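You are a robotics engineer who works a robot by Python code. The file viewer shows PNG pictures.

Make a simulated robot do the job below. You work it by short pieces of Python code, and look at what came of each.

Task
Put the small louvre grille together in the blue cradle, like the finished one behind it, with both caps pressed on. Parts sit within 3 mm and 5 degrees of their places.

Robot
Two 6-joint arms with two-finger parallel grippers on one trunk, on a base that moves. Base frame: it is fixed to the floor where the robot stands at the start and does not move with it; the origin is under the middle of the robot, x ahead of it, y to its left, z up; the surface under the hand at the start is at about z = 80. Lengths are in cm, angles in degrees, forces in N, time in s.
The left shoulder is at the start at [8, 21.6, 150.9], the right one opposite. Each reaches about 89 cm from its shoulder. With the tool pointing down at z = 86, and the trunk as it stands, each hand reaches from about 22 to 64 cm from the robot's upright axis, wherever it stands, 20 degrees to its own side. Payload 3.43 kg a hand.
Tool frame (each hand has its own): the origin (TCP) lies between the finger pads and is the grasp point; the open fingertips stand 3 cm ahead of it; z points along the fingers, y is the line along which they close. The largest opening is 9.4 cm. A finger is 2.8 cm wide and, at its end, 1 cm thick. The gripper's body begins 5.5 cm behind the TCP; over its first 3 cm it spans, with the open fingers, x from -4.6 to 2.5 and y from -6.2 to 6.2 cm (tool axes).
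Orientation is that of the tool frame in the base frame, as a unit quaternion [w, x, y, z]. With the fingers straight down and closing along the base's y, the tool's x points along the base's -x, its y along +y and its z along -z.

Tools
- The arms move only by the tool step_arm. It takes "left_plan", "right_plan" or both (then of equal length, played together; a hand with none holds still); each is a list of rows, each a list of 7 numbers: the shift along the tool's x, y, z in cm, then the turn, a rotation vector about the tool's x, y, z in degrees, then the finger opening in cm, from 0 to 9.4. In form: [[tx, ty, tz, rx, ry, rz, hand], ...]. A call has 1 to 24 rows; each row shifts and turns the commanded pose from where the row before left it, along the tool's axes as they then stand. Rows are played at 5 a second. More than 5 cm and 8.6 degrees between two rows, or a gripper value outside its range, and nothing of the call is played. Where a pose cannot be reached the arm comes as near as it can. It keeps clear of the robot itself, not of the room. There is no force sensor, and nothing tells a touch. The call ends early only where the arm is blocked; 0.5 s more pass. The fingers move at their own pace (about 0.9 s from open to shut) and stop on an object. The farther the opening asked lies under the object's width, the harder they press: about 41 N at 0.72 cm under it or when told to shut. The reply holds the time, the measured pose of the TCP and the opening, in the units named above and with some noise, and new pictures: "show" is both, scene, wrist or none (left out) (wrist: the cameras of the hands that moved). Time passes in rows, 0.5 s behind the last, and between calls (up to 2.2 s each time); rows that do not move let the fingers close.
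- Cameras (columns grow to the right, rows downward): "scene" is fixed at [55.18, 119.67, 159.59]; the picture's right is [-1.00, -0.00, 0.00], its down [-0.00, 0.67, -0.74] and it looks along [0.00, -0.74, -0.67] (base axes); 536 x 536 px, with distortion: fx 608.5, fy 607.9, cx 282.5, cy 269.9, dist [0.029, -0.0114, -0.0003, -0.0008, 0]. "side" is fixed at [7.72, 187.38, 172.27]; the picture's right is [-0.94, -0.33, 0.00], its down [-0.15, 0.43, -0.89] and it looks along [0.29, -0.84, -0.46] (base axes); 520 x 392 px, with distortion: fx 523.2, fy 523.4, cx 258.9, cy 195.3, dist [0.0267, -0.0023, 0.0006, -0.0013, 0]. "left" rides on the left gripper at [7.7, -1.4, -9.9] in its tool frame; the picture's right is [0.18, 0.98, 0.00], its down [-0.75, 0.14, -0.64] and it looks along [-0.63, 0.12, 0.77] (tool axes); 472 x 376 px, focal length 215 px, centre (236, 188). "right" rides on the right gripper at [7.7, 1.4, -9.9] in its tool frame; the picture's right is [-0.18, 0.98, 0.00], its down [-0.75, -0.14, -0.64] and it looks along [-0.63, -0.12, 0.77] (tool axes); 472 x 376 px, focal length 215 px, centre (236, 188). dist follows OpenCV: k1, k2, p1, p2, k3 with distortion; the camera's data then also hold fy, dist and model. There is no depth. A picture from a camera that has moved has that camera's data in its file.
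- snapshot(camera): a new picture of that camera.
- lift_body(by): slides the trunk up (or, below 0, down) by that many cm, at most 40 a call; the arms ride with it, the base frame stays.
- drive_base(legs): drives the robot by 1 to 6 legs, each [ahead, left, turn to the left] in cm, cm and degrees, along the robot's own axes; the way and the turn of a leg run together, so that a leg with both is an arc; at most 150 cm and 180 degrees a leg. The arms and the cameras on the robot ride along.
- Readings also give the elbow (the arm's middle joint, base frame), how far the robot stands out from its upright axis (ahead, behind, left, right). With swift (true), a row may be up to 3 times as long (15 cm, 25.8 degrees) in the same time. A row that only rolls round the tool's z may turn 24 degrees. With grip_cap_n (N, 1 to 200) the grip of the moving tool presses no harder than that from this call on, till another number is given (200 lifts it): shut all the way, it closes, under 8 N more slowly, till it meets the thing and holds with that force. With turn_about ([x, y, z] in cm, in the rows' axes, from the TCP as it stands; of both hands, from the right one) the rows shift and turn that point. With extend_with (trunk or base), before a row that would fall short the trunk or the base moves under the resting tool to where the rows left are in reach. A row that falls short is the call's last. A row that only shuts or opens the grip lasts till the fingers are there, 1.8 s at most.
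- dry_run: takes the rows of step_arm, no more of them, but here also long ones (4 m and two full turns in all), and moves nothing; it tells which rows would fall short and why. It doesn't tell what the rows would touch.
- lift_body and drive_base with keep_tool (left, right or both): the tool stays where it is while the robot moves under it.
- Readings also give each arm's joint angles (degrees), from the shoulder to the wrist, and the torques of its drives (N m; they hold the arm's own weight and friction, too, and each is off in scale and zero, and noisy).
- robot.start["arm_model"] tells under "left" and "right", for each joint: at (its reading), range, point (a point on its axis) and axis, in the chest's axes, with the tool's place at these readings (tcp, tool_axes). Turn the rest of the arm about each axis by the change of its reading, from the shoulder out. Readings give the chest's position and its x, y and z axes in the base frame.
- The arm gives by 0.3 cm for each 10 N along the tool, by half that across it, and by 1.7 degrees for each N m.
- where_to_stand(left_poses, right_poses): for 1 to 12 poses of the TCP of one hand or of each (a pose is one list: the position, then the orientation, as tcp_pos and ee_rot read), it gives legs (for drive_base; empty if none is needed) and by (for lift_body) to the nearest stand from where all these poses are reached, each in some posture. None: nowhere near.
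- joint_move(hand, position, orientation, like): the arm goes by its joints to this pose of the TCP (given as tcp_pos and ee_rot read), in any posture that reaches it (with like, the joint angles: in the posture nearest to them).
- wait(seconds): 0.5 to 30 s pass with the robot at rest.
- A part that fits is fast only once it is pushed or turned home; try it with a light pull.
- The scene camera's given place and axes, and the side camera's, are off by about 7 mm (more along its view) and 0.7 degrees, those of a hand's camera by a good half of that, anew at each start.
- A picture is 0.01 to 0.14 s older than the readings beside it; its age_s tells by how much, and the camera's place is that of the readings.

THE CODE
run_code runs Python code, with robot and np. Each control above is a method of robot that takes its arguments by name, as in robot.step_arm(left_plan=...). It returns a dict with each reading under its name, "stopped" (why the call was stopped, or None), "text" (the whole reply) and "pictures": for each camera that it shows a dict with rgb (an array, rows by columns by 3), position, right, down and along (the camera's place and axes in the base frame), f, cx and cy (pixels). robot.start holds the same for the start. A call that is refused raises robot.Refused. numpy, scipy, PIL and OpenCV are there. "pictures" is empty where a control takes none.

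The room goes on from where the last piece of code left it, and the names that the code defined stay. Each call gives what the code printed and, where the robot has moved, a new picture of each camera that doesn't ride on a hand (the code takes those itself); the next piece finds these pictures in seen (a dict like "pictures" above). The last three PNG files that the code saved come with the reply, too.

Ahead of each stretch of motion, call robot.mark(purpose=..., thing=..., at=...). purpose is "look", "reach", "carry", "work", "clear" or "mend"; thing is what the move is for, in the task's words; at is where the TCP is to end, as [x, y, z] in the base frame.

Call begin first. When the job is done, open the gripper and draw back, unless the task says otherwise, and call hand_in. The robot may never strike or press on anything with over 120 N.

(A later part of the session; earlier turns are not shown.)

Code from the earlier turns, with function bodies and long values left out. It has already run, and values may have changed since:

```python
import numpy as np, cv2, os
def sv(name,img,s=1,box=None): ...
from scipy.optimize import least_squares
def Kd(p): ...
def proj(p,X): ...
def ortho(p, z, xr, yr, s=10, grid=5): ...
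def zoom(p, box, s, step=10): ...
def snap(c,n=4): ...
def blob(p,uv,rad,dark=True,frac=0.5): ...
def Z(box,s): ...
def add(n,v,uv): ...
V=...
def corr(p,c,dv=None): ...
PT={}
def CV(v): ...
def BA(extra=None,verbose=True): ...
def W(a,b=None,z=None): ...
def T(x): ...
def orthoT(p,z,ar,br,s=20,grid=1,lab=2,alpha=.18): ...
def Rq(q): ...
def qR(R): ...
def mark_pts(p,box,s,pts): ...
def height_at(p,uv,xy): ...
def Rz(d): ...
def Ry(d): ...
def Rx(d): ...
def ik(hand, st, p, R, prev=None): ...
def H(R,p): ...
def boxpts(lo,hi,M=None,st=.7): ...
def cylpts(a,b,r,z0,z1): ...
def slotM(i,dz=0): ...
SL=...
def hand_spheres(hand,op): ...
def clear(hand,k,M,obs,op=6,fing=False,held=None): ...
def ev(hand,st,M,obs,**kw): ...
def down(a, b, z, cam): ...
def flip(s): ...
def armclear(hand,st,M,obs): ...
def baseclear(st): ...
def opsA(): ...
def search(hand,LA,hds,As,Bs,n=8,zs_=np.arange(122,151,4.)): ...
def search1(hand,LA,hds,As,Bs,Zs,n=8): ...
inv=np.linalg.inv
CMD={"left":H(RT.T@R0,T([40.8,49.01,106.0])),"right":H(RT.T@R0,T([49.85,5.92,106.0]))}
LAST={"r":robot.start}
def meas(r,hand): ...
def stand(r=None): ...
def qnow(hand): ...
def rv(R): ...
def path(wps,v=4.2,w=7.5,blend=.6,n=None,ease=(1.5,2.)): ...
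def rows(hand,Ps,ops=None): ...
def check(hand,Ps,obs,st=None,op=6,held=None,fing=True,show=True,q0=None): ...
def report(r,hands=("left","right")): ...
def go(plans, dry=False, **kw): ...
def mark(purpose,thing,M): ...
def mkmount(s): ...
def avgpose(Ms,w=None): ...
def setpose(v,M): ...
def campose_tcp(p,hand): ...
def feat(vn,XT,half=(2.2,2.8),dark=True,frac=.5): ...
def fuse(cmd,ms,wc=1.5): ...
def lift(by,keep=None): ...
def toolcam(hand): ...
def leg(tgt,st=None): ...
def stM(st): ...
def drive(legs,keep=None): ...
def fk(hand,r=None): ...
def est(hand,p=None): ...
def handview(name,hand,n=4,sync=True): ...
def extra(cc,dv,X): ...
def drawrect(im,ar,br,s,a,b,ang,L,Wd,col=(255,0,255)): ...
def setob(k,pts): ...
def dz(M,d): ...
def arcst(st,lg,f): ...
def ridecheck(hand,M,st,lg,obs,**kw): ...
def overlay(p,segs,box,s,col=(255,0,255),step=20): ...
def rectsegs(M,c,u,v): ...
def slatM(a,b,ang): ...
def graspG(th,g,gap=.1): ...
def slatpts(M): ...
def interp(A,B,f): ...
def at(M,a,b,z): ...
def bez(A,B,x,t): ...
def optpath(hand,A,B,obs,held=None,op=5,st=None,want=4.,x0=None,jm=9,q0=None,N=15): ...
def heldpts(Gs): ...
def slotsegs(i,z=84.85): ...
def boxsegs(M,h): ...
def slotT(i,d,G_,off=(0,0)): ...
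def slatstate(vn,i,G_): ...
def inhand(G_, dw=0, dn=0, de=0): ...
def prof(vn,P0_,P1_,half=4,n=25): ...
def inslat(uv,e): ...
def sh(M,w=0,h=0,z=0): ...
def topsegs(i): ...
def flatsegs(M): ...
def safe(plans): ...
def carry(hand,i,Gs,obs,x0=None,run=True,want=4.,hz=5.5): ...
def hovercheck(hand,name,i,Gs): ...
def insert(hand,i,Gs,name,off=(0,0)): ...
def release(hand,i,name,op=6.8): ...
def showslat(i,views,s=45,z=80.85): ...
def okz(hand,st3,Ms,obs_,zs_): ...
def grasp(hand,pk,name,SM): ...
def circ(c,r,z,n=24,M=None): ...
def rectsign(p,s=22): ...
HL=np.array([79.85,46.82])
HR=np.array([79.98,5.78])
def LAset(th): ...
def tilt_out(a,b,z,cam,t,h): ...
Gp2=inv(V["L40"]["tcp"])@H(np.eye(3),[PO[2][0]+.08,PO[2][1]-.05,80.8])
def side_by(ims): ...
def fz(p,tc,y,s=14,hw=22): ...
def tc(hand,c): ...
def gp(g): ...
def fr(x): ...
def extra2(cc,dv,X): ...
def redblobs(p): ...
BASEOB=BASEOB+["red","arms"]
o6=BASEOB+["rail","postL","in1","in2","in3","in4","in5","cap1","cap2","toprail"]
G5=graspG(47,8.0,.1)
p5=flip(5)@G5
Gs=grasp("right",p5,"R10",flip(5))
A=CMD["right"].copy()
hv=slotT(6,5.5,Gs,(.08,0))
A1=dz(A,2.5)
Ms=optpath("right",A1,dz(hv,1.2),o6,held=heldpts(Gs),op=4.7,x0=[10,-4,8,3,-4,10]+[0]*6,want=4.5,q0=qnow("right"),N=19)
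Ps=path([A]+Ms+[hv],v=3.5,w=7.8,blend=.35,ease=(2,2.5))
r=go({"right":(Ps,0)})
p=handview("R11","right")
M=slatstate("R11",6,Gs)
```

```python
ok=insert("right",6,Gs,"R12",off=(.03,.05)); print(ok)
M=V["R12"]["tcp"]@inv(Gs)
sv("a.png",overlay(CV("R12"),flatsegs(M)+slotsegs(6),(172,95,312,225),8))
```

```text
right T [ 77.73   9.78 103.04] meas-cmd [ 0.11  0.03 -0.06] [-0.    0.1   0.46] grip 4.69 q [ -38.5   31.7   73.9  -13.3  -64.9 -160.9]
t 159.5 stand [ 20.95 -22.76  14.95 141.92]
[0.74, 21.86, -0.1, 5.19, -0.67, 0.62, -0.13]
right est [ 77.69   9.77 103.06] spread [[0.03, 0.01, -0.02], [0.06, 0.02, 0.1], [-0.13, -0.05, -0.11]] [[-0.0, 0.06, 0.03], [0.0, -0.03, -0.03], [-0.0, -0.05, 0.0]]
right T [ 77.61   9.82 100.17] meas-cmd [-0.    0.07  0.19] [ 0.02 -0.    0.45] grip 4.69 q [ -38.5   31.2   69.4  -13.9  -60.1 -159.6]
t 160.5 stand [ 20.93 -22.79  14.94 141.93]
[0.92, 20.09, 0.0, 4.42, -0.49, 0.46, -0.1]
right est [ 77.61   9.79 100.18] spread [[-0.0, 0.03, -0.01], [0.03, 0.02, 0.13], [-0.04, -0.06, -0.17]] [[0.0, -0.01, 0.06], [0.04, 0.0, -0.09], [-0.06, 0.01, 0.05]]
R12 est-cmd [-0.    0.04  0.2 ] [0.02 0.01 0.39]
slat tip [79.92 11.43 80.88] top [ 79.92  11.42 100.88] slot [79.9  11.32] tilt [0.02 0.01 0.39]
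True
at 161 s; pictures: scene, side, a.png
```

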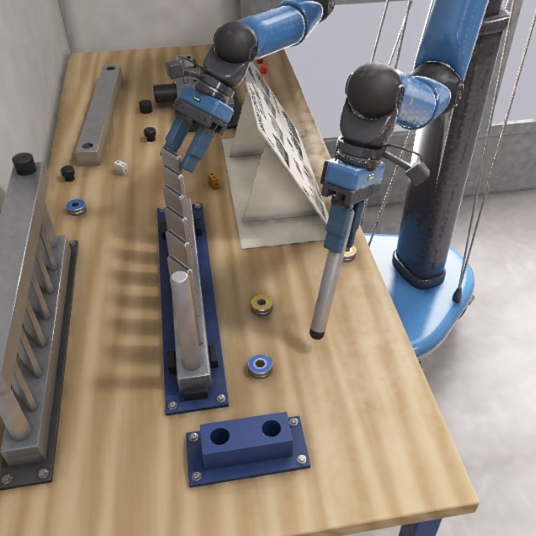

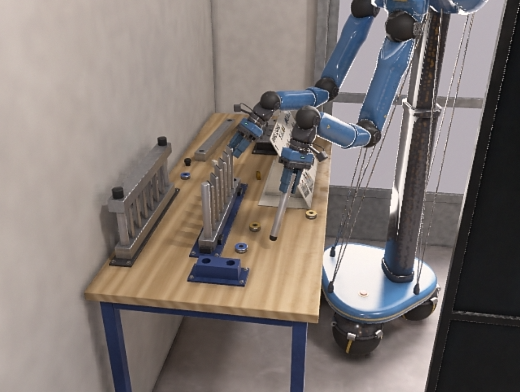

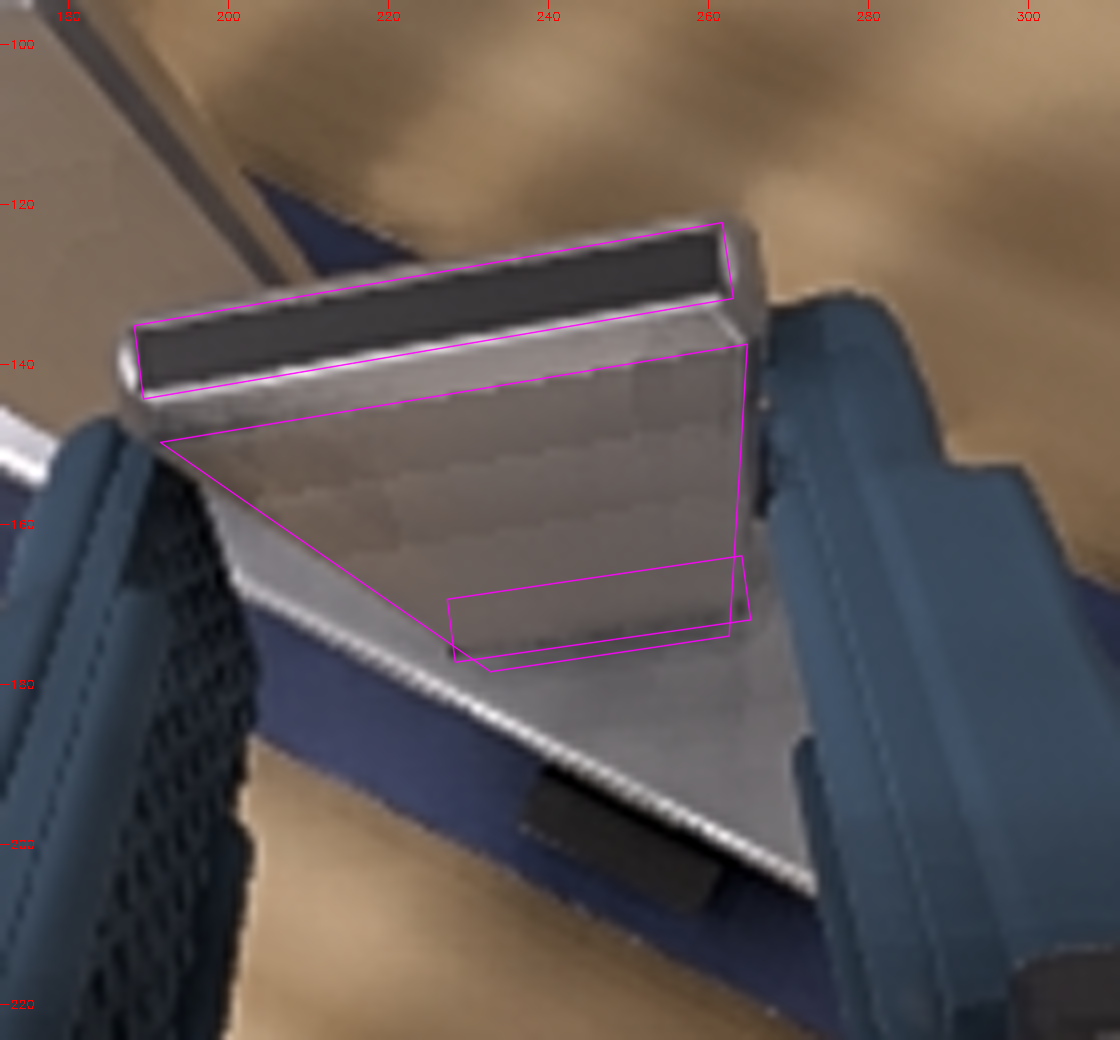

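```python
release("right",6,"R13")
sv("a.png",overlay(CV("R13"),sum([topsegs(j) for j in range(1,7)],[])+slotsegs(6)+circ(HR,1.25,84.85),(120,40,340,230),5.5))
V["S44"]=dict(snap("scene",4),cam="scene")
sv("b.png",overlay(CV("S44"),sum([topsegs(j) for j in range(1,7)],[]),(145,135,215,295),7))
o7=BASEOB+["rail","postL","in1","in2","in3","in4","in5","in6"]
zs_=np.array([126,130,134,138,142,146,150.5]); res=[]
RF=[down(79.9,26.32,101.3,-90),down(79.9,26.32,108.5,-90)]
C1=[down(86.6,-43.9,83.6,180),down(86.6,-43.9,88,180)]
for hd in (0,10,20,30,40):
  for a in (16,19,22,25):
    for bb in np.arange(-14,22,4.):
        bc=baseclear((a,bb,hd))
        if bc<4: continue
        s3=(a,bb,hd)
        A_=dict(rail=okz("right",s3,RF,o7,zs_),capL=okz("left",s3,[down(*HL,104.4,130),down(*HL,108,130)],o7,zs_),c1=okz("right",s3,C1,o7,zs_),capR=okz("right",s3,[down(*HR,104.4,180),down(*HR,108,180)],o7,zs_))
        m={k:v.max() for k,v in A_.items()}
        res.append((min(m.values()),min(m["rail"],m["capL"]),(a,float(bb),hd),float(bc)," ".join("%s:%.1f@%d-%d"%(k,m[k],zs_[v>min(m[k]-.5,3)].min(),zs_[v>min(m[k]-.5,3)].max()) for k,v in A_.items())))
for r_ in sorted(res,key=lambda r:-r[0])[:10]: print(r_[2:])
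print()
for r_ in sorted(res,key=lambda r:-r[1])[:5]: print(r_[2:])
```

```text
right T [ 75.9    8.54 104.51] meas-cmd [-0.08 -0.06 -0.07] [-0.35 -0.41  0.01] grip 6.79 q [ -39.6   29.    81.2  -14.4  -69.7 -160.8]
t 162.3 stand [ 20.95 -22.79  14.94 141.92]
right est [ 75.89   8.62 104.56] spread [[0.0, -0.08, -0.05], [0.05, 0.11, 0.08], [-0.07, -0.05, -0.05]] [[0.05, 0.02, 0.04], [-0.06, 0.02, -0.07], [0.01, -0.06, 0.05]]
R13 est-cmd [-0.08  0.02 -0.02] [-0.41 -0.43 -0.02]
((25, -2.0, 10), 7.1, 'rail:4.0@138-138 capL:5.5@150-150 c1:3.1@142-142 capR:1.9@150-150')
((25, 2.0, 0), 5.3, 'rail:2.9@134-134 capL:2.4@150-150 c1:1.6@134-134 capR:3.0@150-150')
((22, -6.0, 20), 11.3, 'rail:1.3@130-130 capL:4.7@138-138 c1:3.5@142-142 capR:2.2@150-150')
((19, -2.0, 20), 14.3, 'rail:1.9@134-134 capL:3.8@134-134 c1:1.2@130-134 capR:2.5@150-150')
((25, -6.0, 20), 8.3, 'rail:2.9@138-138 capL:7.0@142-146 c1:4.0@146-146 capR:1.0@150-150')
((22, -2.0, 20), 11.3, 'rail:4.3@142-142 capL:8.2@142-146 c1:0.9@138-138 capR:1.1@150-150')
((22, 2.0, 10), 10.1, 'rail:3.0@138-138 capL:6.4@150-150 c1:0.8@134-134 capR:2.2@150-150')
((19, 2.0, 10), 13.1, 'rail:1.8@130-130 capL:9.1@146-150 c1:0.7@126-126 capR:3.8@150-150')
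((25, 2.0, 10), 7.1, 'rail:6.0@142-146 capL:4.3@150-150 c1:0.5@138-138 capR:0.8@150-150')
((25, -2.0, 20), 8.3, 'rail:5.0@146-146 capL:8.6@146-150 c1:0.8@142-142 capR:-0.1@150-150')

((19, 6.0, 20), 14.3, 'rail:7.3@146-150 capL:8.2@142-146 c1:-2.1@126-126 capR:0.8@150-150')
((16, 18.0, 10), 16.1, 'rail:7.1@146-150 capL:8.2@146-150 c1:-99.0@126-150 capR:2.7@150-150')
((19, 2.0, 20), 14.3, 'rail:6.4@142-146 capL:6.9@138-142 c1:-0.8@130-130 capR:1.5@150-150')
((22, 2.0, 20), 11.3, 'rail:7.7@146-150 capL:6.3@142-146 c1:-0.2@138-138 capR:0.2@150-150')
((19, 14.0, 10), 13.1, 'rail:6.6@146-150 capL:5.9@150-150 c1:-99.0@126-150 capR:1.5@150-150')
at 162 s; pictures: scene, side, a.png, b.png
```

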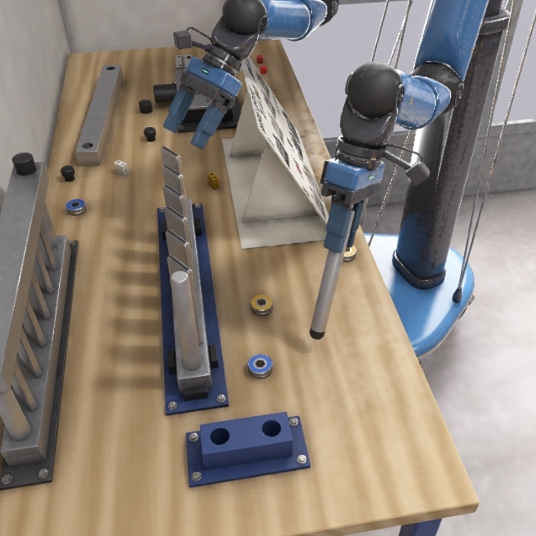

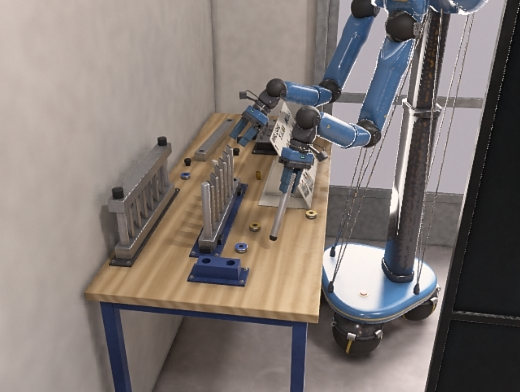

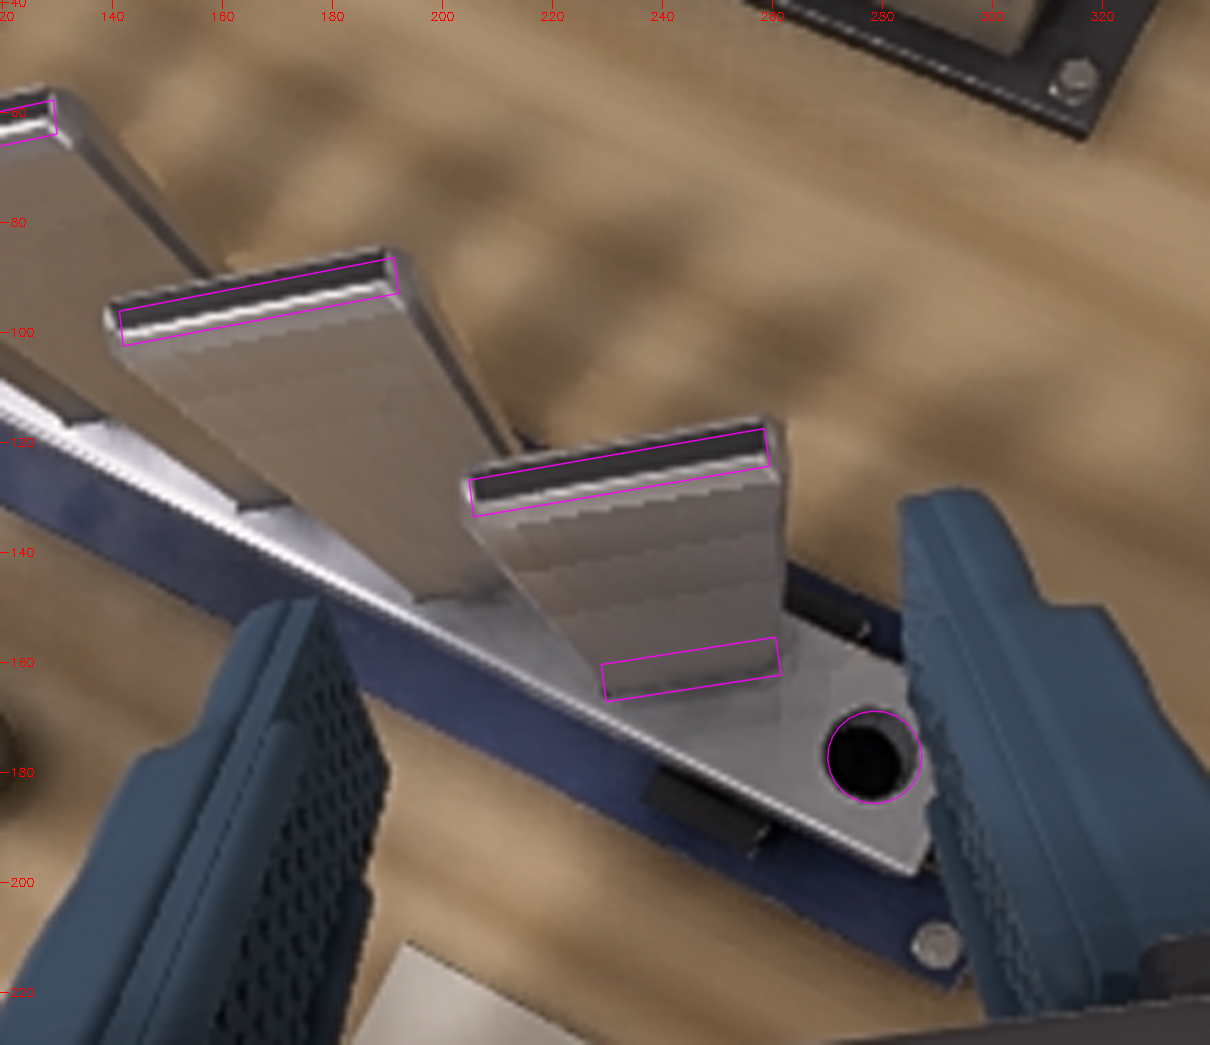

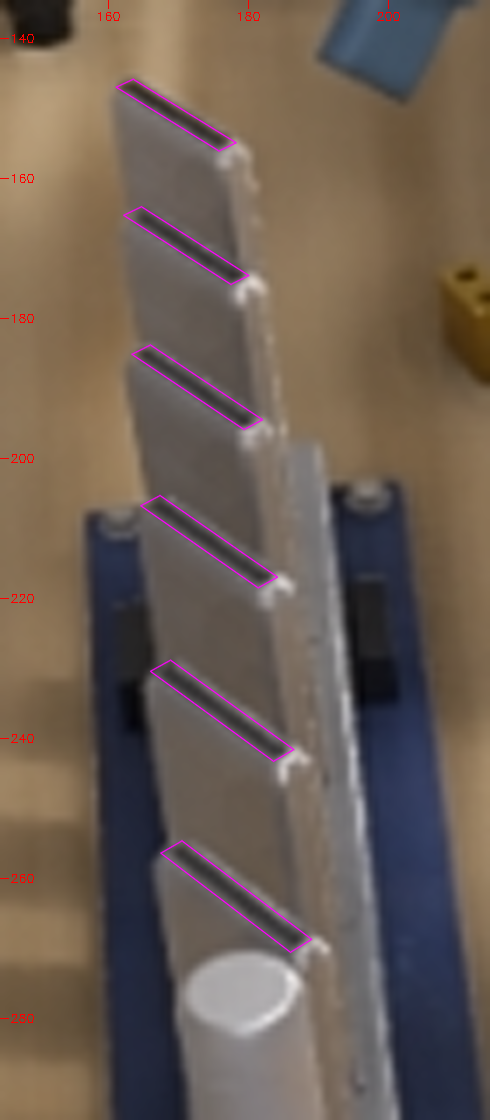

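```python
HR=np.array([79.98,5.84])
st=stand(); stT=st[:3]+(st[3]+8.6,)
AL=dz(meas(LAST["r"],"left"),8.6); AR=dz(CMD["right"],8.6)
o7b=o7+["cap1","cap2","toprail"]
postc=np.array([[1.2*np.cos(t),1.2*np.sin(t),z] for t in np.linspace(0,2*np.pi,8,endpoint=False) for z in np.linspace(3,19.3,10)])
hvp=H(np.eye(3),[*HR,86.6])@inv(Gp2); print(hvp.round(3))
W1=tilt_out(68,27,108.5,105,10,30); W2=tilt_out(71.3,14,107.3,95,4,15); W3=down(74.5,4.8,106.7,90)
PL=path([AL,W1,W2,W3,dz(hvp,.5),hvp],v=3.2,w=6,blend=.9,ease=(1.5,2.5))
ql=check("left",PL,o7b,st=stT,op=2.4,held=postc)
WR=down(90,-66,108,90-5.6)
for cam in(84.4,-95.6): print(ev("right",stT,down(90,-66,108,cam),o7b),ev("right",st[:3]+(122,),down(97.55,-42.4,84.3,cam),o7b[:-1]),ev("right",(21,4,20,148),down(79.9,26.32,101.3,cam+5.6),o7))
print(qnow("right"))
```

```text
[[ -0.002   1.     -0.005  79.961]
 [  1.      0.002   0.008   5.925]
 [  0.008  -0.005  -1.    105.844]
 [  0.      0.      0.      1.   ]]
0 [ 56.2  37.9 109.9] [  34.   17.  103.    0. -100.  -96.] (12.2, 'small', 'held')
1 [ 58.3  36.  109.7] [  31.   17.  101.   -0. -101.  -98.] (11.2, 'small', 'held')
2 [ 60.5  33.9 109.4] [  27.   19.  100.   -0. -102.  -99.] (9.4, 'small', 'held')
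3 [ 62.8  31.8 109.1] [  24.   20.   97.   -0. -103. -101.] (8.4, 'small', 'held')
4 [ 65.   29.7 108.9] [  20.   22.   95.   -0. -104. -103.] (8.1, 'small', 'held')
5 [ 67.   27.4 108.6] [  17.   23.   92.    0. -104. -105.] (7.2, 'in3', 'held')
6 [ 68.4  24.8 108.3] [  14.   24.   91.   -0. -105. -105.] (6.2, 'in4', 'held')
7 [ 69.3  21.9 108. ] [  10.   23.   91.   -0. -106. -104.] (4.6, 'sign', 'fing')
8 [ 70.1  18.9 107.8] [   7.   23.   90.   -0. -107. -103.] (3.1, 'sign', 'fing')
9 [ 70.8  15.9 107.5] [   3.   24.   90.   -0. -108. -102.] (3.2, 'sign', 'fing')
10 [ 71.7  13.  107.3] [  -0.   24.   88.   -0. -109. -100.] (4.0, 'sign', 'fing')
11 [ 72.7  10.1 107. ] [  -4.   25.   86.   -0. -109.  -98.] (4.1, 'rail', 'held')
12 [ 73.9   7.5 106.8] [  -7.   27.   83.   -0. -109.  -97.] (3.4, 'rail', 'held')
13 [ 75.6   5.9 106.6] [  -9.   30.   78.   -0. -107.  -96.] (2.6, 'rail', 'held')
14 [ 77.9   5.7 106.3] [  -9.   34.   70.   -0. -104.  -96.] (2.2, 'rail', 'held')
15 [ 79.4   5.8 106. ] [  -9.   37.   64.   -0. -101.  -96.] (1.9, 'rail', 'held')
16 [ 80.    5.9 105.8] [  -9.   38.   62.   -0. -100.  -96.] (1.7, 'rail', 'held')
left rows 17 clear (1.7, 'rail', 'held', 16) joint margin 6 maxD 62.2 max dq 8
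{'q': array([ 39.,  47.,  50.,   0., -97.,  72.]), 'D': np.float64(64.8), 'marg': 18, 'cl': (13.9, 'wall', 'body'), 'el': array([ 61., -53., 128.])} {'q': array([ 16.,  54.,  45.,   0., -99.,  95.]), 'D': np.float64(65.6), 'marg': 16, 'cl': (6.4, 'wall', 'body'), 'el': array([ 66., -42., 104.])} {'q': array([-22.,  43.,  49.,   0., -92., 132.]), 'D': np.float64(64.9), 'marg': 23, 'cl': (5.7, 'in3', 'body'), 'el': array([ 56.,   5., 124.])}
{'q': array([  39.,   47.,   50.,    0.,  -97., -108.]), 'D': np.float64(64.8), 'marg': 18, 'cl': (13.9, 'wall', 'body'), 'el': array([ 61., -53., 128.])} {'q': array([ 16.,  54.,  45.,   0., -99., -85.]), 'D': np.float64(65.6), 'marg': 16, 'cl': (6.4, 'wall', 'body'), 'el': array([ 66., -42., 104.])} {'q': array([-22.,  43.,  49.,   0., -92., -48.]), 'D': np.float64(64.9), 'marg': 23, 'cl': (5.7, 'in3', 'body'), 'el': array([ 56.,   5., 124.])}
[ -39.6   29.    81.2  -14.4  -69.7 -160.8]
at 162 s; pictures: none, as the robot has not moved
```

```python
def armsph(hand,st,M,op,held=None,prev=None):
    k=ik(hand,st,M[:3,3],M[:3,:3],prev); c,r,nm=hand_spheres(hand,op); c=c@M[:3,:3].T+M[:3,3]; t=np.linspace(0,1,9)[:,None]
    c=np.vstack([c,k["w"]-k["fx"]*32*t,k["el"]+(k["sh"]-k["el"])*t]); r=np.r_[r,[5]*9,[5.8]*9]
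    if held is not None: c=np.vstack([c,held@M[:3,:3].T+M[:3,3]]); r=np.r_[r,np.zeros(len(held))]
    return c,r
def armdist(st,ML,MR,hl=None,hr=None):
    a,ra=armsph("left",st,ML,6,hl); b,rb=armsph("right",st,MR,7,hr)
    return round(float((np.linalg.norm(a[:,None]-b[None],axis=2)-ra[:,None]-rb[None]).min()),1)
WR=down(90,-67,109,-95.6)
Ms=optpath("right",AR,WR,o7b,st=stT,op=7,want=6,q0=qnow("right"))
PR=path(Ms,v=4.6,w=7.5,blend=.3,ease=(1.5,2.5)); print(len(PR))
check("right",PR,o7b,st=stT,op=7)
n=max(len(PR),len(PL)+3); PL=path([AL,W1,W2,W3,dz(hvp,.5),hvp],v=3.2,w=6,blend=.9,ease=(3,3),n=n); PR=path(Ms,blend=.3,ease=(1.5,2.5),v=4.6,w=7.5,n=n)
print([armdist(stT,a,b,postc) for a,b in zip(PL,PR)])
```

```text
opt [ 1.3  0.5 -0.4  2.4 -0.1 -0.9  0.1 -0.8 -0.2 -0.7 -1.7  0.1] 119.8
20
0 [ 76.2   7.2 113.1] [ -39.   28.   83.  -14.  -71. -159.] (9.7, 'sign', 'fing')
1 [ 77.1   3.4 112.8] [ -36.   25.   88.  -14.  -75. -156.] (10.4, 'in6', 'fing')
2 [ 78.1  -0.7 112.5] [ -33.   23.   92.  -14.  -78. -152.] (11.1, 'in6', 'fing')
3 [ 79.1  -4.9 112.2] [ -29.   21.   96.  -13.  -81. -148.] (11.8, 'sign', 'box')
4 [ 80.   -9.  111.9] [ -25.   19.   98.  -13.  -84. -145.] (11.8, 'sign', 'fore')
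5 [ 81.  -13.2 111.6] [ -21.   18.  101.  -12.  -87. -142.] (11.3, 'sign', 'fore')
6 [ 81.9 -17.3 111.3] [ -16.   17.  102.  -10.  -90. -139.] (10.9, 'sign', 'fore')
7 [ 82.8 -21.5 111. ] [ -11.   16.  103.   -9.  -93. -137.] (10.8, 'sign', 'fore')
8 [ 83.6 -25.7 110.8] [  -6.   17.  103.   -8.  -95. -135.] (11.0, 'sign', 'fore')
9 [ 84.5 -29.8 110.5] [  -1.   17.  102.   -7.  -97. -132.] (11.5, 'sign', 'fore')
10 [ 85.3 -34.  110.3] [   4.   19.  100.   -6.  -99. -130.] (12.4, 'sign', 'fore')
11 [ 86.  -38.2 110.1] [  10.   20.   98.   -4. -101. -128.] (13.6, 'sign', 'fore')
12 [ 86.7 -42.5 109.8] [  15.   23.   94.   -4. -102. -126.] (15.0, 'sign', 'fore')
13 [ 87.4 -46.7 109.7] [  19.   25.   90.   -3. -103. -123.] (16.5, 'sign', 'fore')
14 [ 88.1 -50.9 109.5] [  24.   29.   85.   -2. -104. -120.] (17.0, 'wall', 'body')
15 [ 88.7 -55.2 109.3] [  28.   32.   78.   -1. -103. -118.] (16.0, 'wall', 'body')
16 [ 89.2 -59.4 109.2] [  33.   37.   70.   -1. -103. -115.] (15.2, 'wall', 'body')
17 [ 89.6 -63.5 109.1] [  36.   42.   60.   -0. -101. -112.] (14.6, 'wall', 'body')
18 [ 89.9 -66.1 109. ] [  39.   46.   53.   -0.  -99. -110.] (14.1, 'wall', 'body')
19 [ 90. -67. 109.] [  39.   48.   50.   -0.  -98. -109.] (13.9, 'wall', 'body')
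right rows 20 clear (9.7, 'sign', 'fing', 0) joint margin 11 maxD 64.8 max dq 10
[22.2, 23.6, 25.1, 26.6, 28.1, 29.7, 31.3, 31.4, 31.5, 31.5, 31.5, 31.5, 31.5, 31.5, 31.5, 31.4, 31.3, 31.3, 31.3, 31.3]
at 162 s; pictures: none, as the robot has not moved
```

```python
mark("carry","second post",dz(hvp,-5.8))
r=lift(8.6)
for h_ in("left","right"): CMD[h_]=est(h_)
PL=path([CMD["left"],W1,W2,W3,dz(hvp,.5),hvp],v=3.2,w=6,blend=.9,ease=(3,3),n=n); PR=path([CMD["right"]]+Ms[1:],blend=.3,ease=(1.5,2.5),v=4.6,w=7.5,n=n)
check("left",PL,o7b,op=2.4,held=postc,show=False); check("right",PR,o7b,op=7,show=False)
safe({"left":(PL+path([hvp,dz(hvp,-6)],n=3),0),"right":(PR+[PR[-1]]*3,7)})
r=go({"left":(PL,0),"right":(PR,7)}); print(r["left_joint torques"])
p=handview("L41","left"); Mp=V["L41"]["tcp"]@Gp2; print(Mp[:3,3].round(2))
segs=circ((0,0),1.2,1.5,M=Mp)+circ(HR,1.25,84.85)+topsegs(6)
sv("a.png",overlay(p,segs,(190,40,290,140),10))
p=handview("R14","right")
sv("b.png",overlay(p,circ((95.5,-62.8),1.25,84.05)+circ((99.53,-22),1.25,84.05)+circ((86.6,-43.9),1.7,82.85),(0,0,472,270),2.7))
```

```text
left T [ 55.31  38.46 109.81] meas-cmd [-0.24  0.28 -0.21] [-0.14 -0.03 -0.13] grip 2.44 q [ 35.1  16.2 103.2   0.1 -99.5 -95.2]
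right T [ 75.98   8.62 113.07] meas-cmd [ 0.09 -0.   -0.09] [ 0.08 -0.08  0.02] grip 6.79 q [ -39.5   29.1   81.   -14.4  -69.6 -160.8]
t 163.9 stand [ 21.01 -22.74  14.94 150.48]
left est [ 55.36  38.47 109.85] spread [[-0.05, -0.01, -0.04], [0.03, -0.02, 0.06], [0.03, 0.05, -0.04]] [[-0.04, 0.05, 0.03], [0.0, -0.07, 0.02], [0.05, 0.03, -0.08]]
right est [ 76.04   8.57 113.12] spread [[-0.06, 0.05, -0.05], [0.09, -0.08, 0.11], [-0.04, 0.04, -0.08]] [[0.09, -0.04, 0.06], [-0.11, 0.06, -0.06], [0.02, -0.02, 0.01]]
left rows 20 clear (1.7, 'rail', 'held', 19) joint margin 6 maxD 62.1 max dq 6
right rows 20 clear (9.7, 'sign', 'fing', 0) joint margin 11 maxD 64.8 max dq 10
left T [ 80.01   5.75 105.9 ] meas-cmd [ 0.05 -0.18  0.06] [-0.11  0.    0.  ] grip 2.44 q [  -9.3   38.1   62.2   -0.3 -100.5  -95.6]
right T [ 89.9  -67.01 108.55] meas-cmd [-0.1  -0.01 -0.45] [0.18 0.14 0.19] grip 6.99 q [  39.6   47.6   49.7    0.2  -97.5 -109.2]
t 169.2 stand [ 21.05 -22.77  14.94 150.48]
[0.36, 20.22, 1.66, 7.28, -0.03, 0.02, -0.26]
left est [ 80.05   5.8  105.84] spread [[-0.03, -0.05, 0.06], [0.06, 0.05, -0.02], [-0.04, 0.01, -0.06]] [[0.05, 0.04, 0.01], [-0.04, -0.03, -0.0], [-0.02, -0.01, -0.01]]
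L41 est-cmd [ 0.09 -0.12 -0.  ] [-0.17 -0.03 -0.01]
[80.08  5.66 86.6 ]
right est [ 89.94 -66.99 108.64] spread [[-0.04, -0.02, -0.09], [0.05, 0.03, 0.09], [-0.02, -0.03, -0.0]] [[-0.07, 0.02, 0.03], [0.06, -0.02, -0.03], [0.01, -0.01, 0.0]]
R14 est-cmd [-0.06  0.01 -0.36] [0.25 0.11 0.16]
at 169 s; pictures: scene, side, a.png, b.png
```

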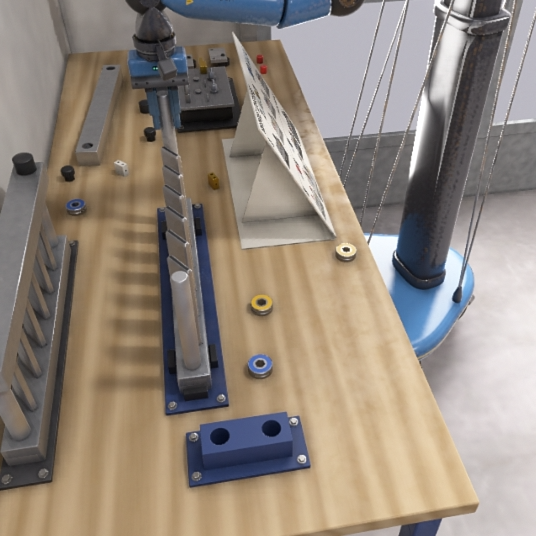

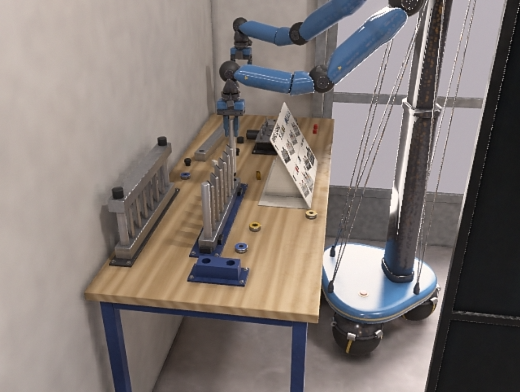

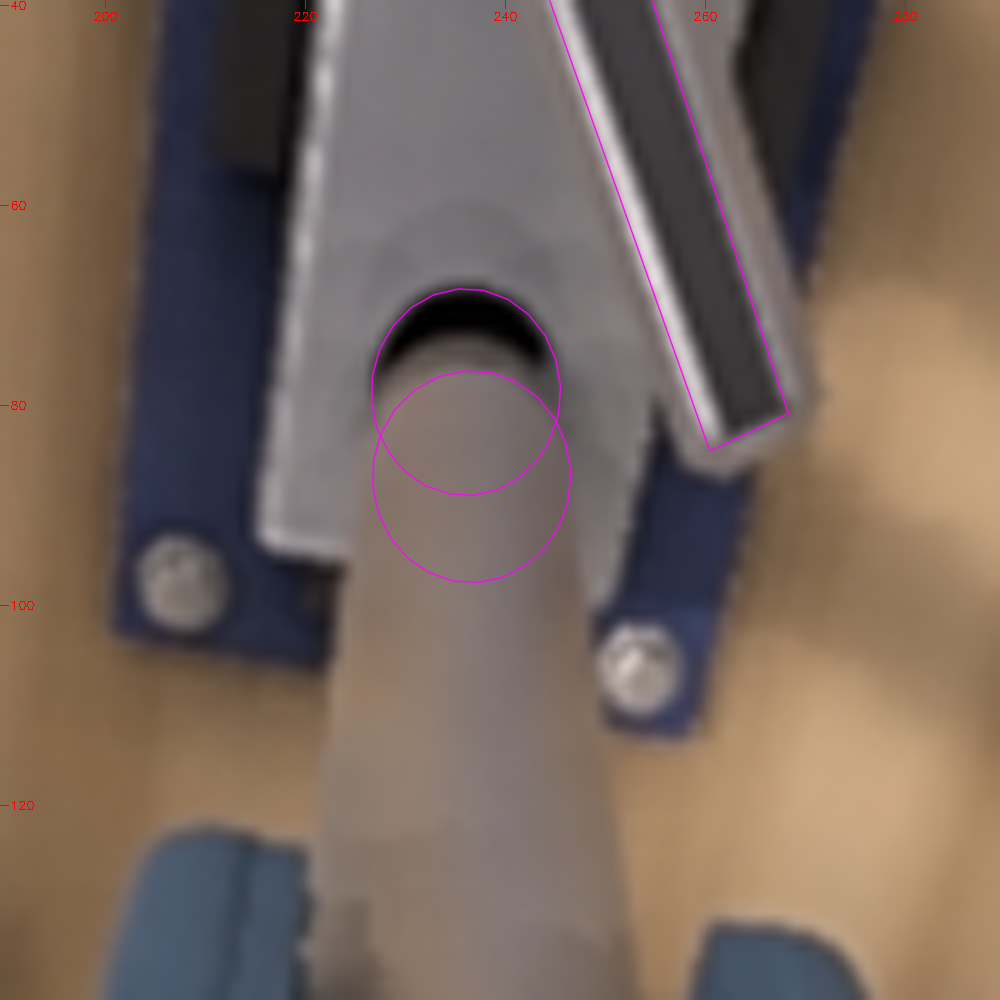

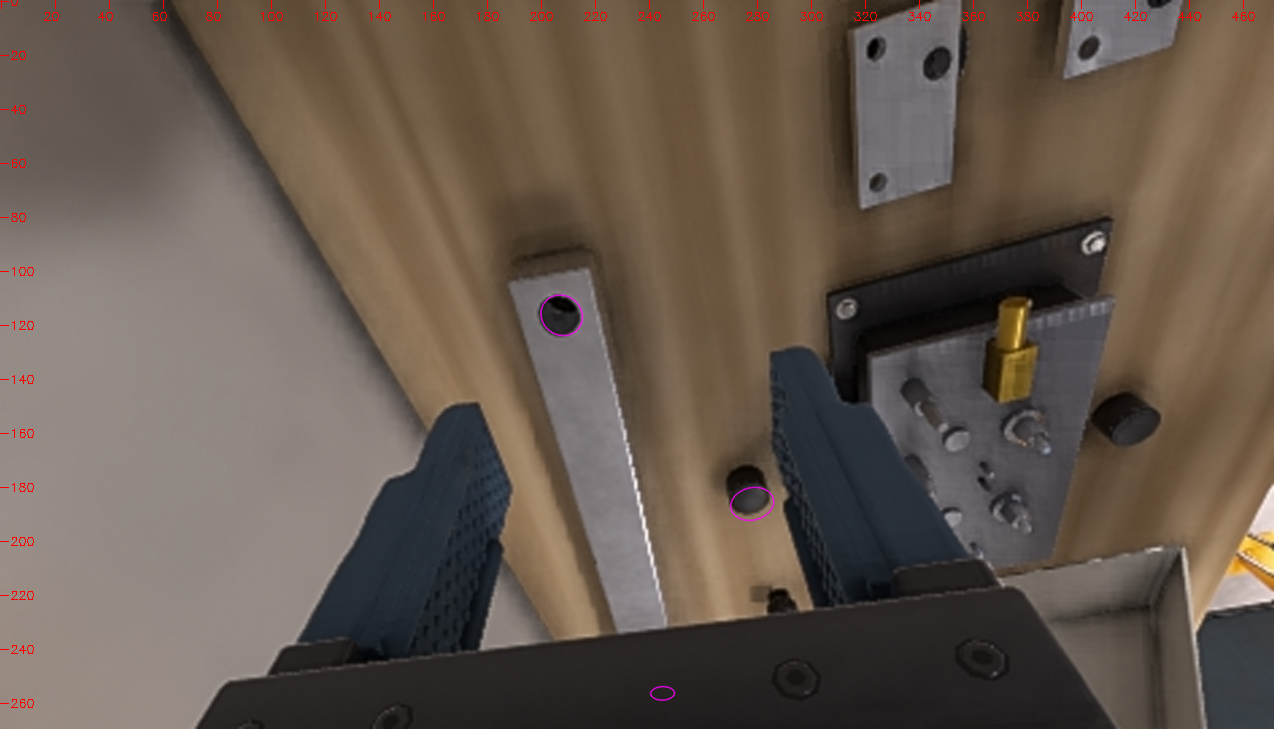

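```python
A=CMD["left"].copy(); B1=A.copy(); B1[:3,3]=[80.02,5.88,101.6]; B2=dz(B1,-1.85)
Ps=path([A,B1],v=1.1,ease=(1,1)); P2=path([B1,B2],v=.8,ease=(.5,1.8)); safe({"left":(Ps+P2,0)})
r=go({"left":(Ps,0)}); print(r["left_joint torques"]); M=est("left")
if M[2,3]-B1[2,3]<.3:
    r=go({"left":(P2,0)}); print(r["left_joint torques"])
p=handview("L42","left",sync=False)
Mp=V["L42"]["tcp"]@Gp2; print(Mp[:3,3].round(2)); segs=circ(HR,1.25,84.85)+circ((0,0),1.2,22.4,M=Mp)+topsegs(6)
sv("a.png",overlay(p,segs,(160,50,320,230),6))
```

```text
left T [ 79.93   5.82 101.5 ] meas-cmd [-0.09 -0.06 -0.1 ] [0.05 0.04 0.01] grip 2.44 q [ -9.3  38.2  54.4  -0.4 -92.8 -95.6]
t 170.6 stand [ 21.06 -22.77  14.94 150.48]
[0.08, 20.66, 1.49, 7.21, -0.09, 0.21, -0.3]
left est [ 80.03   5.88 101.52] spread [[-0.09, -0.07, -0.02], [0.08, 0.08, 0.01], [0.01, -0.02, 0.01]] [[-0.0, -0.01, 0.03], [-0.02, 0.04, -0.02], [0.03, -0.04, -0.02]]
left T [79.97  5.92 99.94] meas-cmd [-0.05  0.04  0.19] [-0.02  0.13  0.01] grip 2.44 q [ -9.1  38.9  50.2  -0.3 -89.5 -95.7]
t 171.8 stand [ 20.94 -22.99  14.93 150.58]
[0.11, 17.64, 1.67, 6.02, -0.12, 0.4, -0.23]
left est [ 80.01   5.91 100.05] spread [[-0.03, 0.01, -0.11], [0.04, 0.06, 0.09], [-0.01, -0.09, 0.02]] [[0.02, -0.01, 0.01], [-0.04, 0.0, -0.02], [0.03, 0.0, 0.02]]
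L42 est-cmd [-0.01  0.03  0.3 ] [-0.04  0.14  0.  ]
[79.99  5.76 80.8 ]
at 172 s; pictures: scene, side, a.png
```

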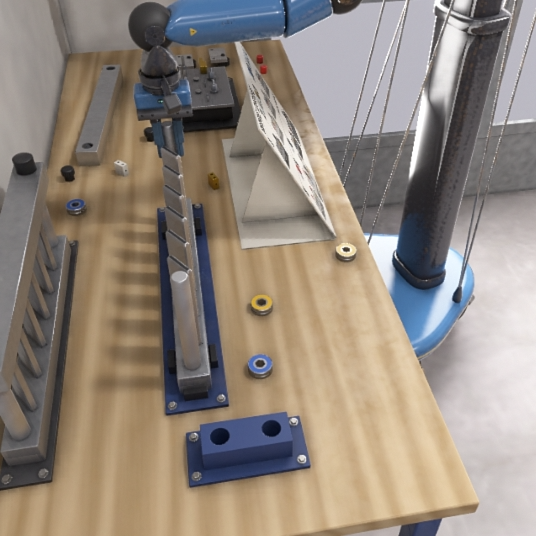

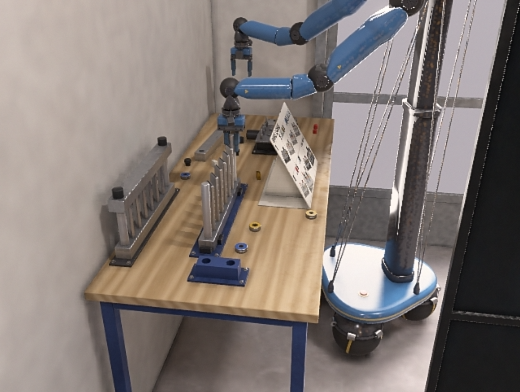

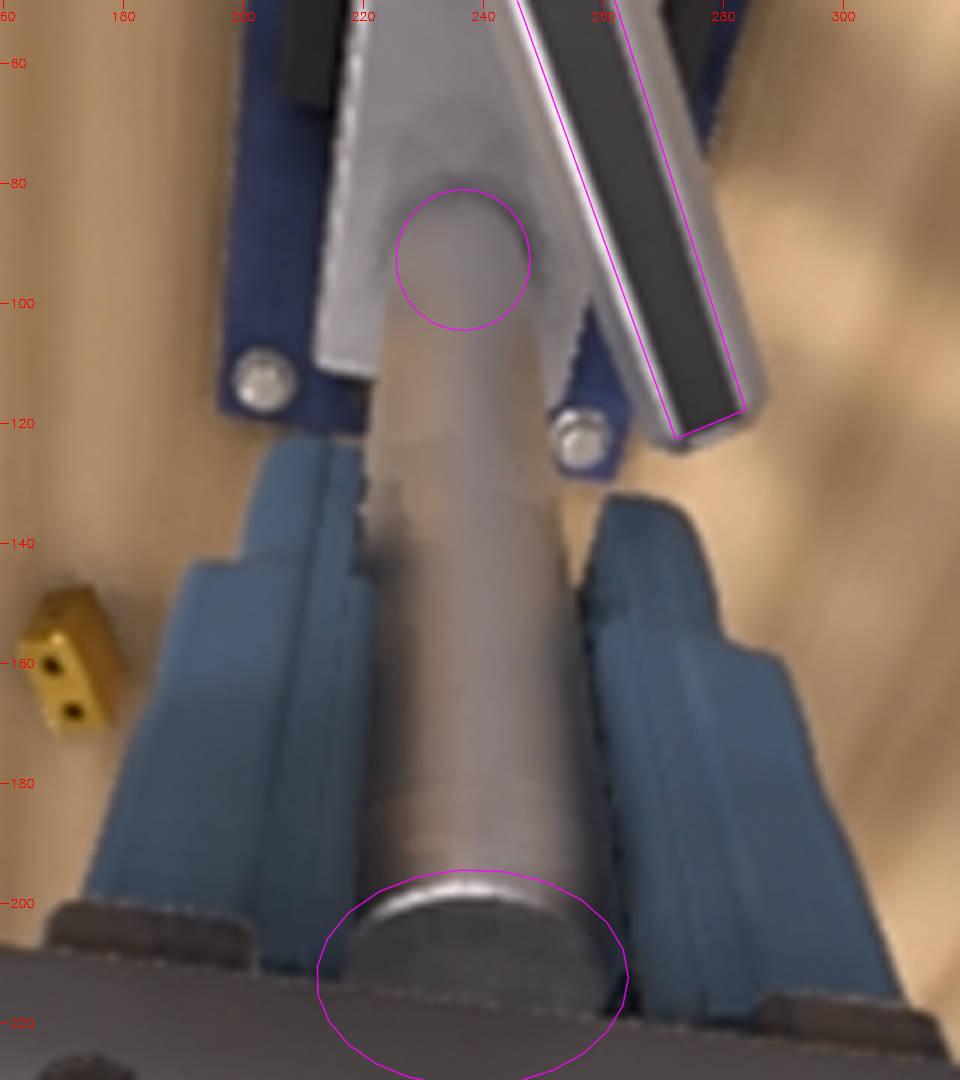

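```python
def capsegs(c,r=1.7,z0=80,h=2.85): return circ(c,r,z0)+circ(c,r,z0+h)
def around(v,X,segs,hw=20,s=12):
    p=CV(v); u=proj(p,W(np.array(X,float))).astype(int); h_,w_=p["rgb"].shape[:2]
    x0=int(np.clip(u[0]-hw,0,w_-2*hw)); y0=int(np.clip(u[1]-hw,0,h_-2*hw))
    im=overlay(p,segs,(x0,y0,x0+2*hw,y0+2*hw),s,step=10); return (255*(im/255.)**.65).astype(np.uint8)
C2=(57.9,-43.2); C1=(86.75,-44.2)
sv("a.png",np.vstack([side_by([around("R14",(*C2,81.4),capsegs(C2)),around("R3",(*C2,81.4),capsegs(C2),30,8),around("R0",(*C2,81.4),capsegs(C2))]),side_by([around("R14",(*C1,81.4),capsegs(C1)),around("S41",(*C1,81.4),capsegs(C1)),around("R14",(95.5,-62.8,84.05),circ((95.5,-62.8),1.25,84.05))])]))
```

```text
at 172 s; pictures: a.png
```

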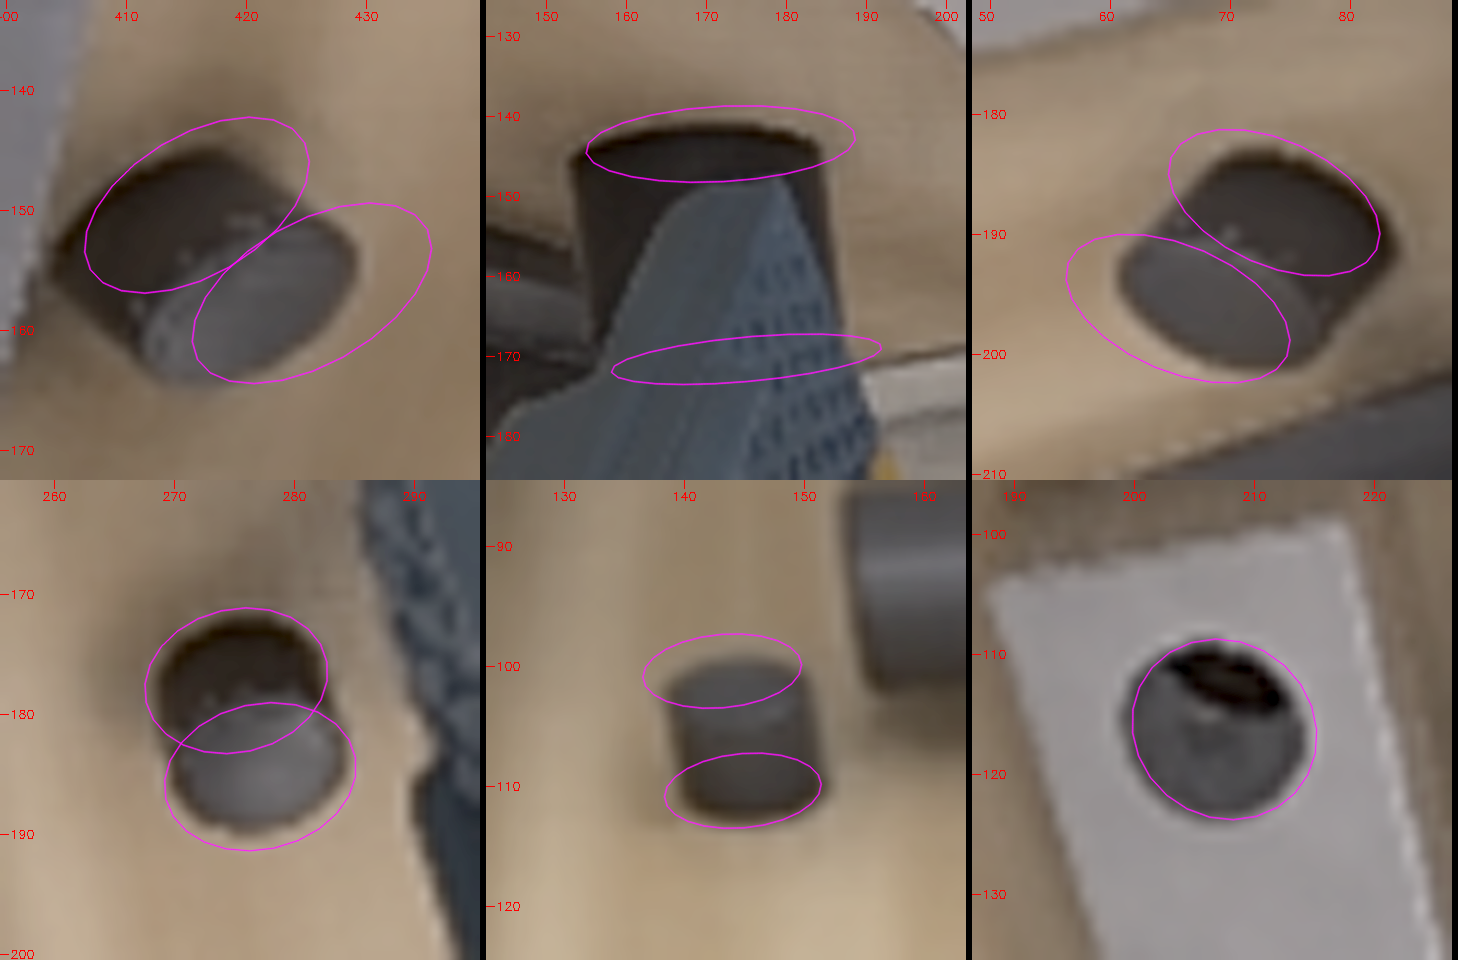

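```python
def blobpts(v,X,hw=18,frac=.5,up=6):
    p=CV(v); u=proj(p,W(np.array(X,float))); x0,y0=int(u[0])-hw,int(u[1])-hw
    im=cv2.resize(p["rgb"][y0:y0+2*hw,x0:x0+2*hw].astype(np.float32),None,fx=up,fy=up,interpolation=cv2.INTER_CUBIC)
    g=im[...,0]-.55*im[...,2]; c=g[(hw-3)*up:(hw+3)*up,(hw-3)*up:(hw+3)*up]; lo=np.median(c); hi=np.percentile(g,55)
    m=(g<lo+(hi-lo)*frac).astype(np.uint8); m=cv2.morphologyEx(m,cv2.MORPH_OPEN,np.ones((up*3,up*3),np.uint8)*cv2.getStructuringElement(cv2.MORPH_ELLIPSE,(up*3,up*3)))
    n,l=cv2.connectedComponents(m); ys,xs=np.nonzero(l==l[hw*up,hw*up]); return np.c_[(xs+.5)/up-.5+x0,(ys+.5)/up-.5+y0]
TH_=np.linspace(0,2*np.pi,24,endpoint=False); DIRS=np.c_[np.cos(TH_),np.sin(TH_)]
def capsup(v,a,b,r,h,z0=80):
    t=np.linspace(0,2*np.pi,60); X=np.vstack([np.c_[a+rr*np.cos(t),b+rr*np.sin(t),np.full(60,z)] for rr,z in((r,z0),(r,z0+h-.1),(r-.1,z0+h))]); return (proj(CV(v),W(X))@DIRS.T).max(0)
data=[(2,"R14",blobpts("R14",(58.3,-43,81.3))),(2,"R0",blobpts("R0",(58.3,-43,81.3))),(1,"R14",blobpts("R14",(86.7,-44,81.3),12)),(1,"S41",blobpts("S41",(86.6,-44,81.3),10))]
def fr(x): return np.concatenate([capsup(v,*(x[:2] if k==1 else x[2:4]),x[4],x[5])-(P@DIRS.T).max(0) for k,v,P in data])
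s=least_squares(fr,[86.7,-44,58.3,-43,1.6,2.4],loss="soft_l1",f_scale=.4); print(s.x.round(2)); print(s.fun.reshape(4,-1).round(1))
C1,C2,CAPR,CAPH=s.x[:2],s.x[2:4],s.x[4],s.x[5]
cs=lambda c:capsegs(c,CAPR,80,CAPH)
sv("a.png",np.vstack([side_by([around("R14",(*C2,81.4),cs(C2)),around("R3",(*C2,81.4),cs(C2),30,8),around("R0",(*C2,81.4),cs(C2))]),side_by([around("R14",(*C1,81.4),cs(C1)),around("S41",(*C1,81.4),cs(C1)),around("R14",(95.5,-62.8,84.05),circ((95.6,-62.75),1.25,84.05))])]))
print([ (n,T(PT[n]).round(2)) for n in PT if n.lower().startswith(("cap","m","mc"))])
```

```text
[ 86.61 -44.19  58.47 -42.95   1.61   2.4 ]
[[ 0.2  0.1  0.1 -0.1 -0.3 -0.4 -0.4 -0.2 -1.5 -3.5 -3.4 -2.9 -2.2 -1.6 -0.7 -0.  -0.   0.2  0.3  0.   0.1  0.7  0.6  0.3]
 [ 0.4  0.2  0.1  0.4  0.5  0.4  0.2 -0.  -0.3 -0.4 -0.8 -0.9 -0.9 -0.9 -0.9 -0.9 -0.7 -0.6 -0.2 -0.   0.1  0.4  0.4  0.4]
 [ 0.9  0.6  0.5  0.5  0.4  0.2 -0.  -0.2 -0.3 -0.2 -0.2 -0.1 -0.  -0.2 -0.2 -0.2 -0.  -0.   0.2  0.2  0.4  0.7  0.6  0.7]
 [-0.5 -0.4 -0.3 -0.2 -0.1  0.   0.3  0.4  0.5  0.6  0.6  0.6  1.1  0.8  0.6  0.4  0.4  0.2  0.4  0.1 -0.2 -0.2 -0.3 -0.5]]
[('cap1c', array([ 86.46, -43.66,  81.51]))]
at 172 s; pictures: a.png
```

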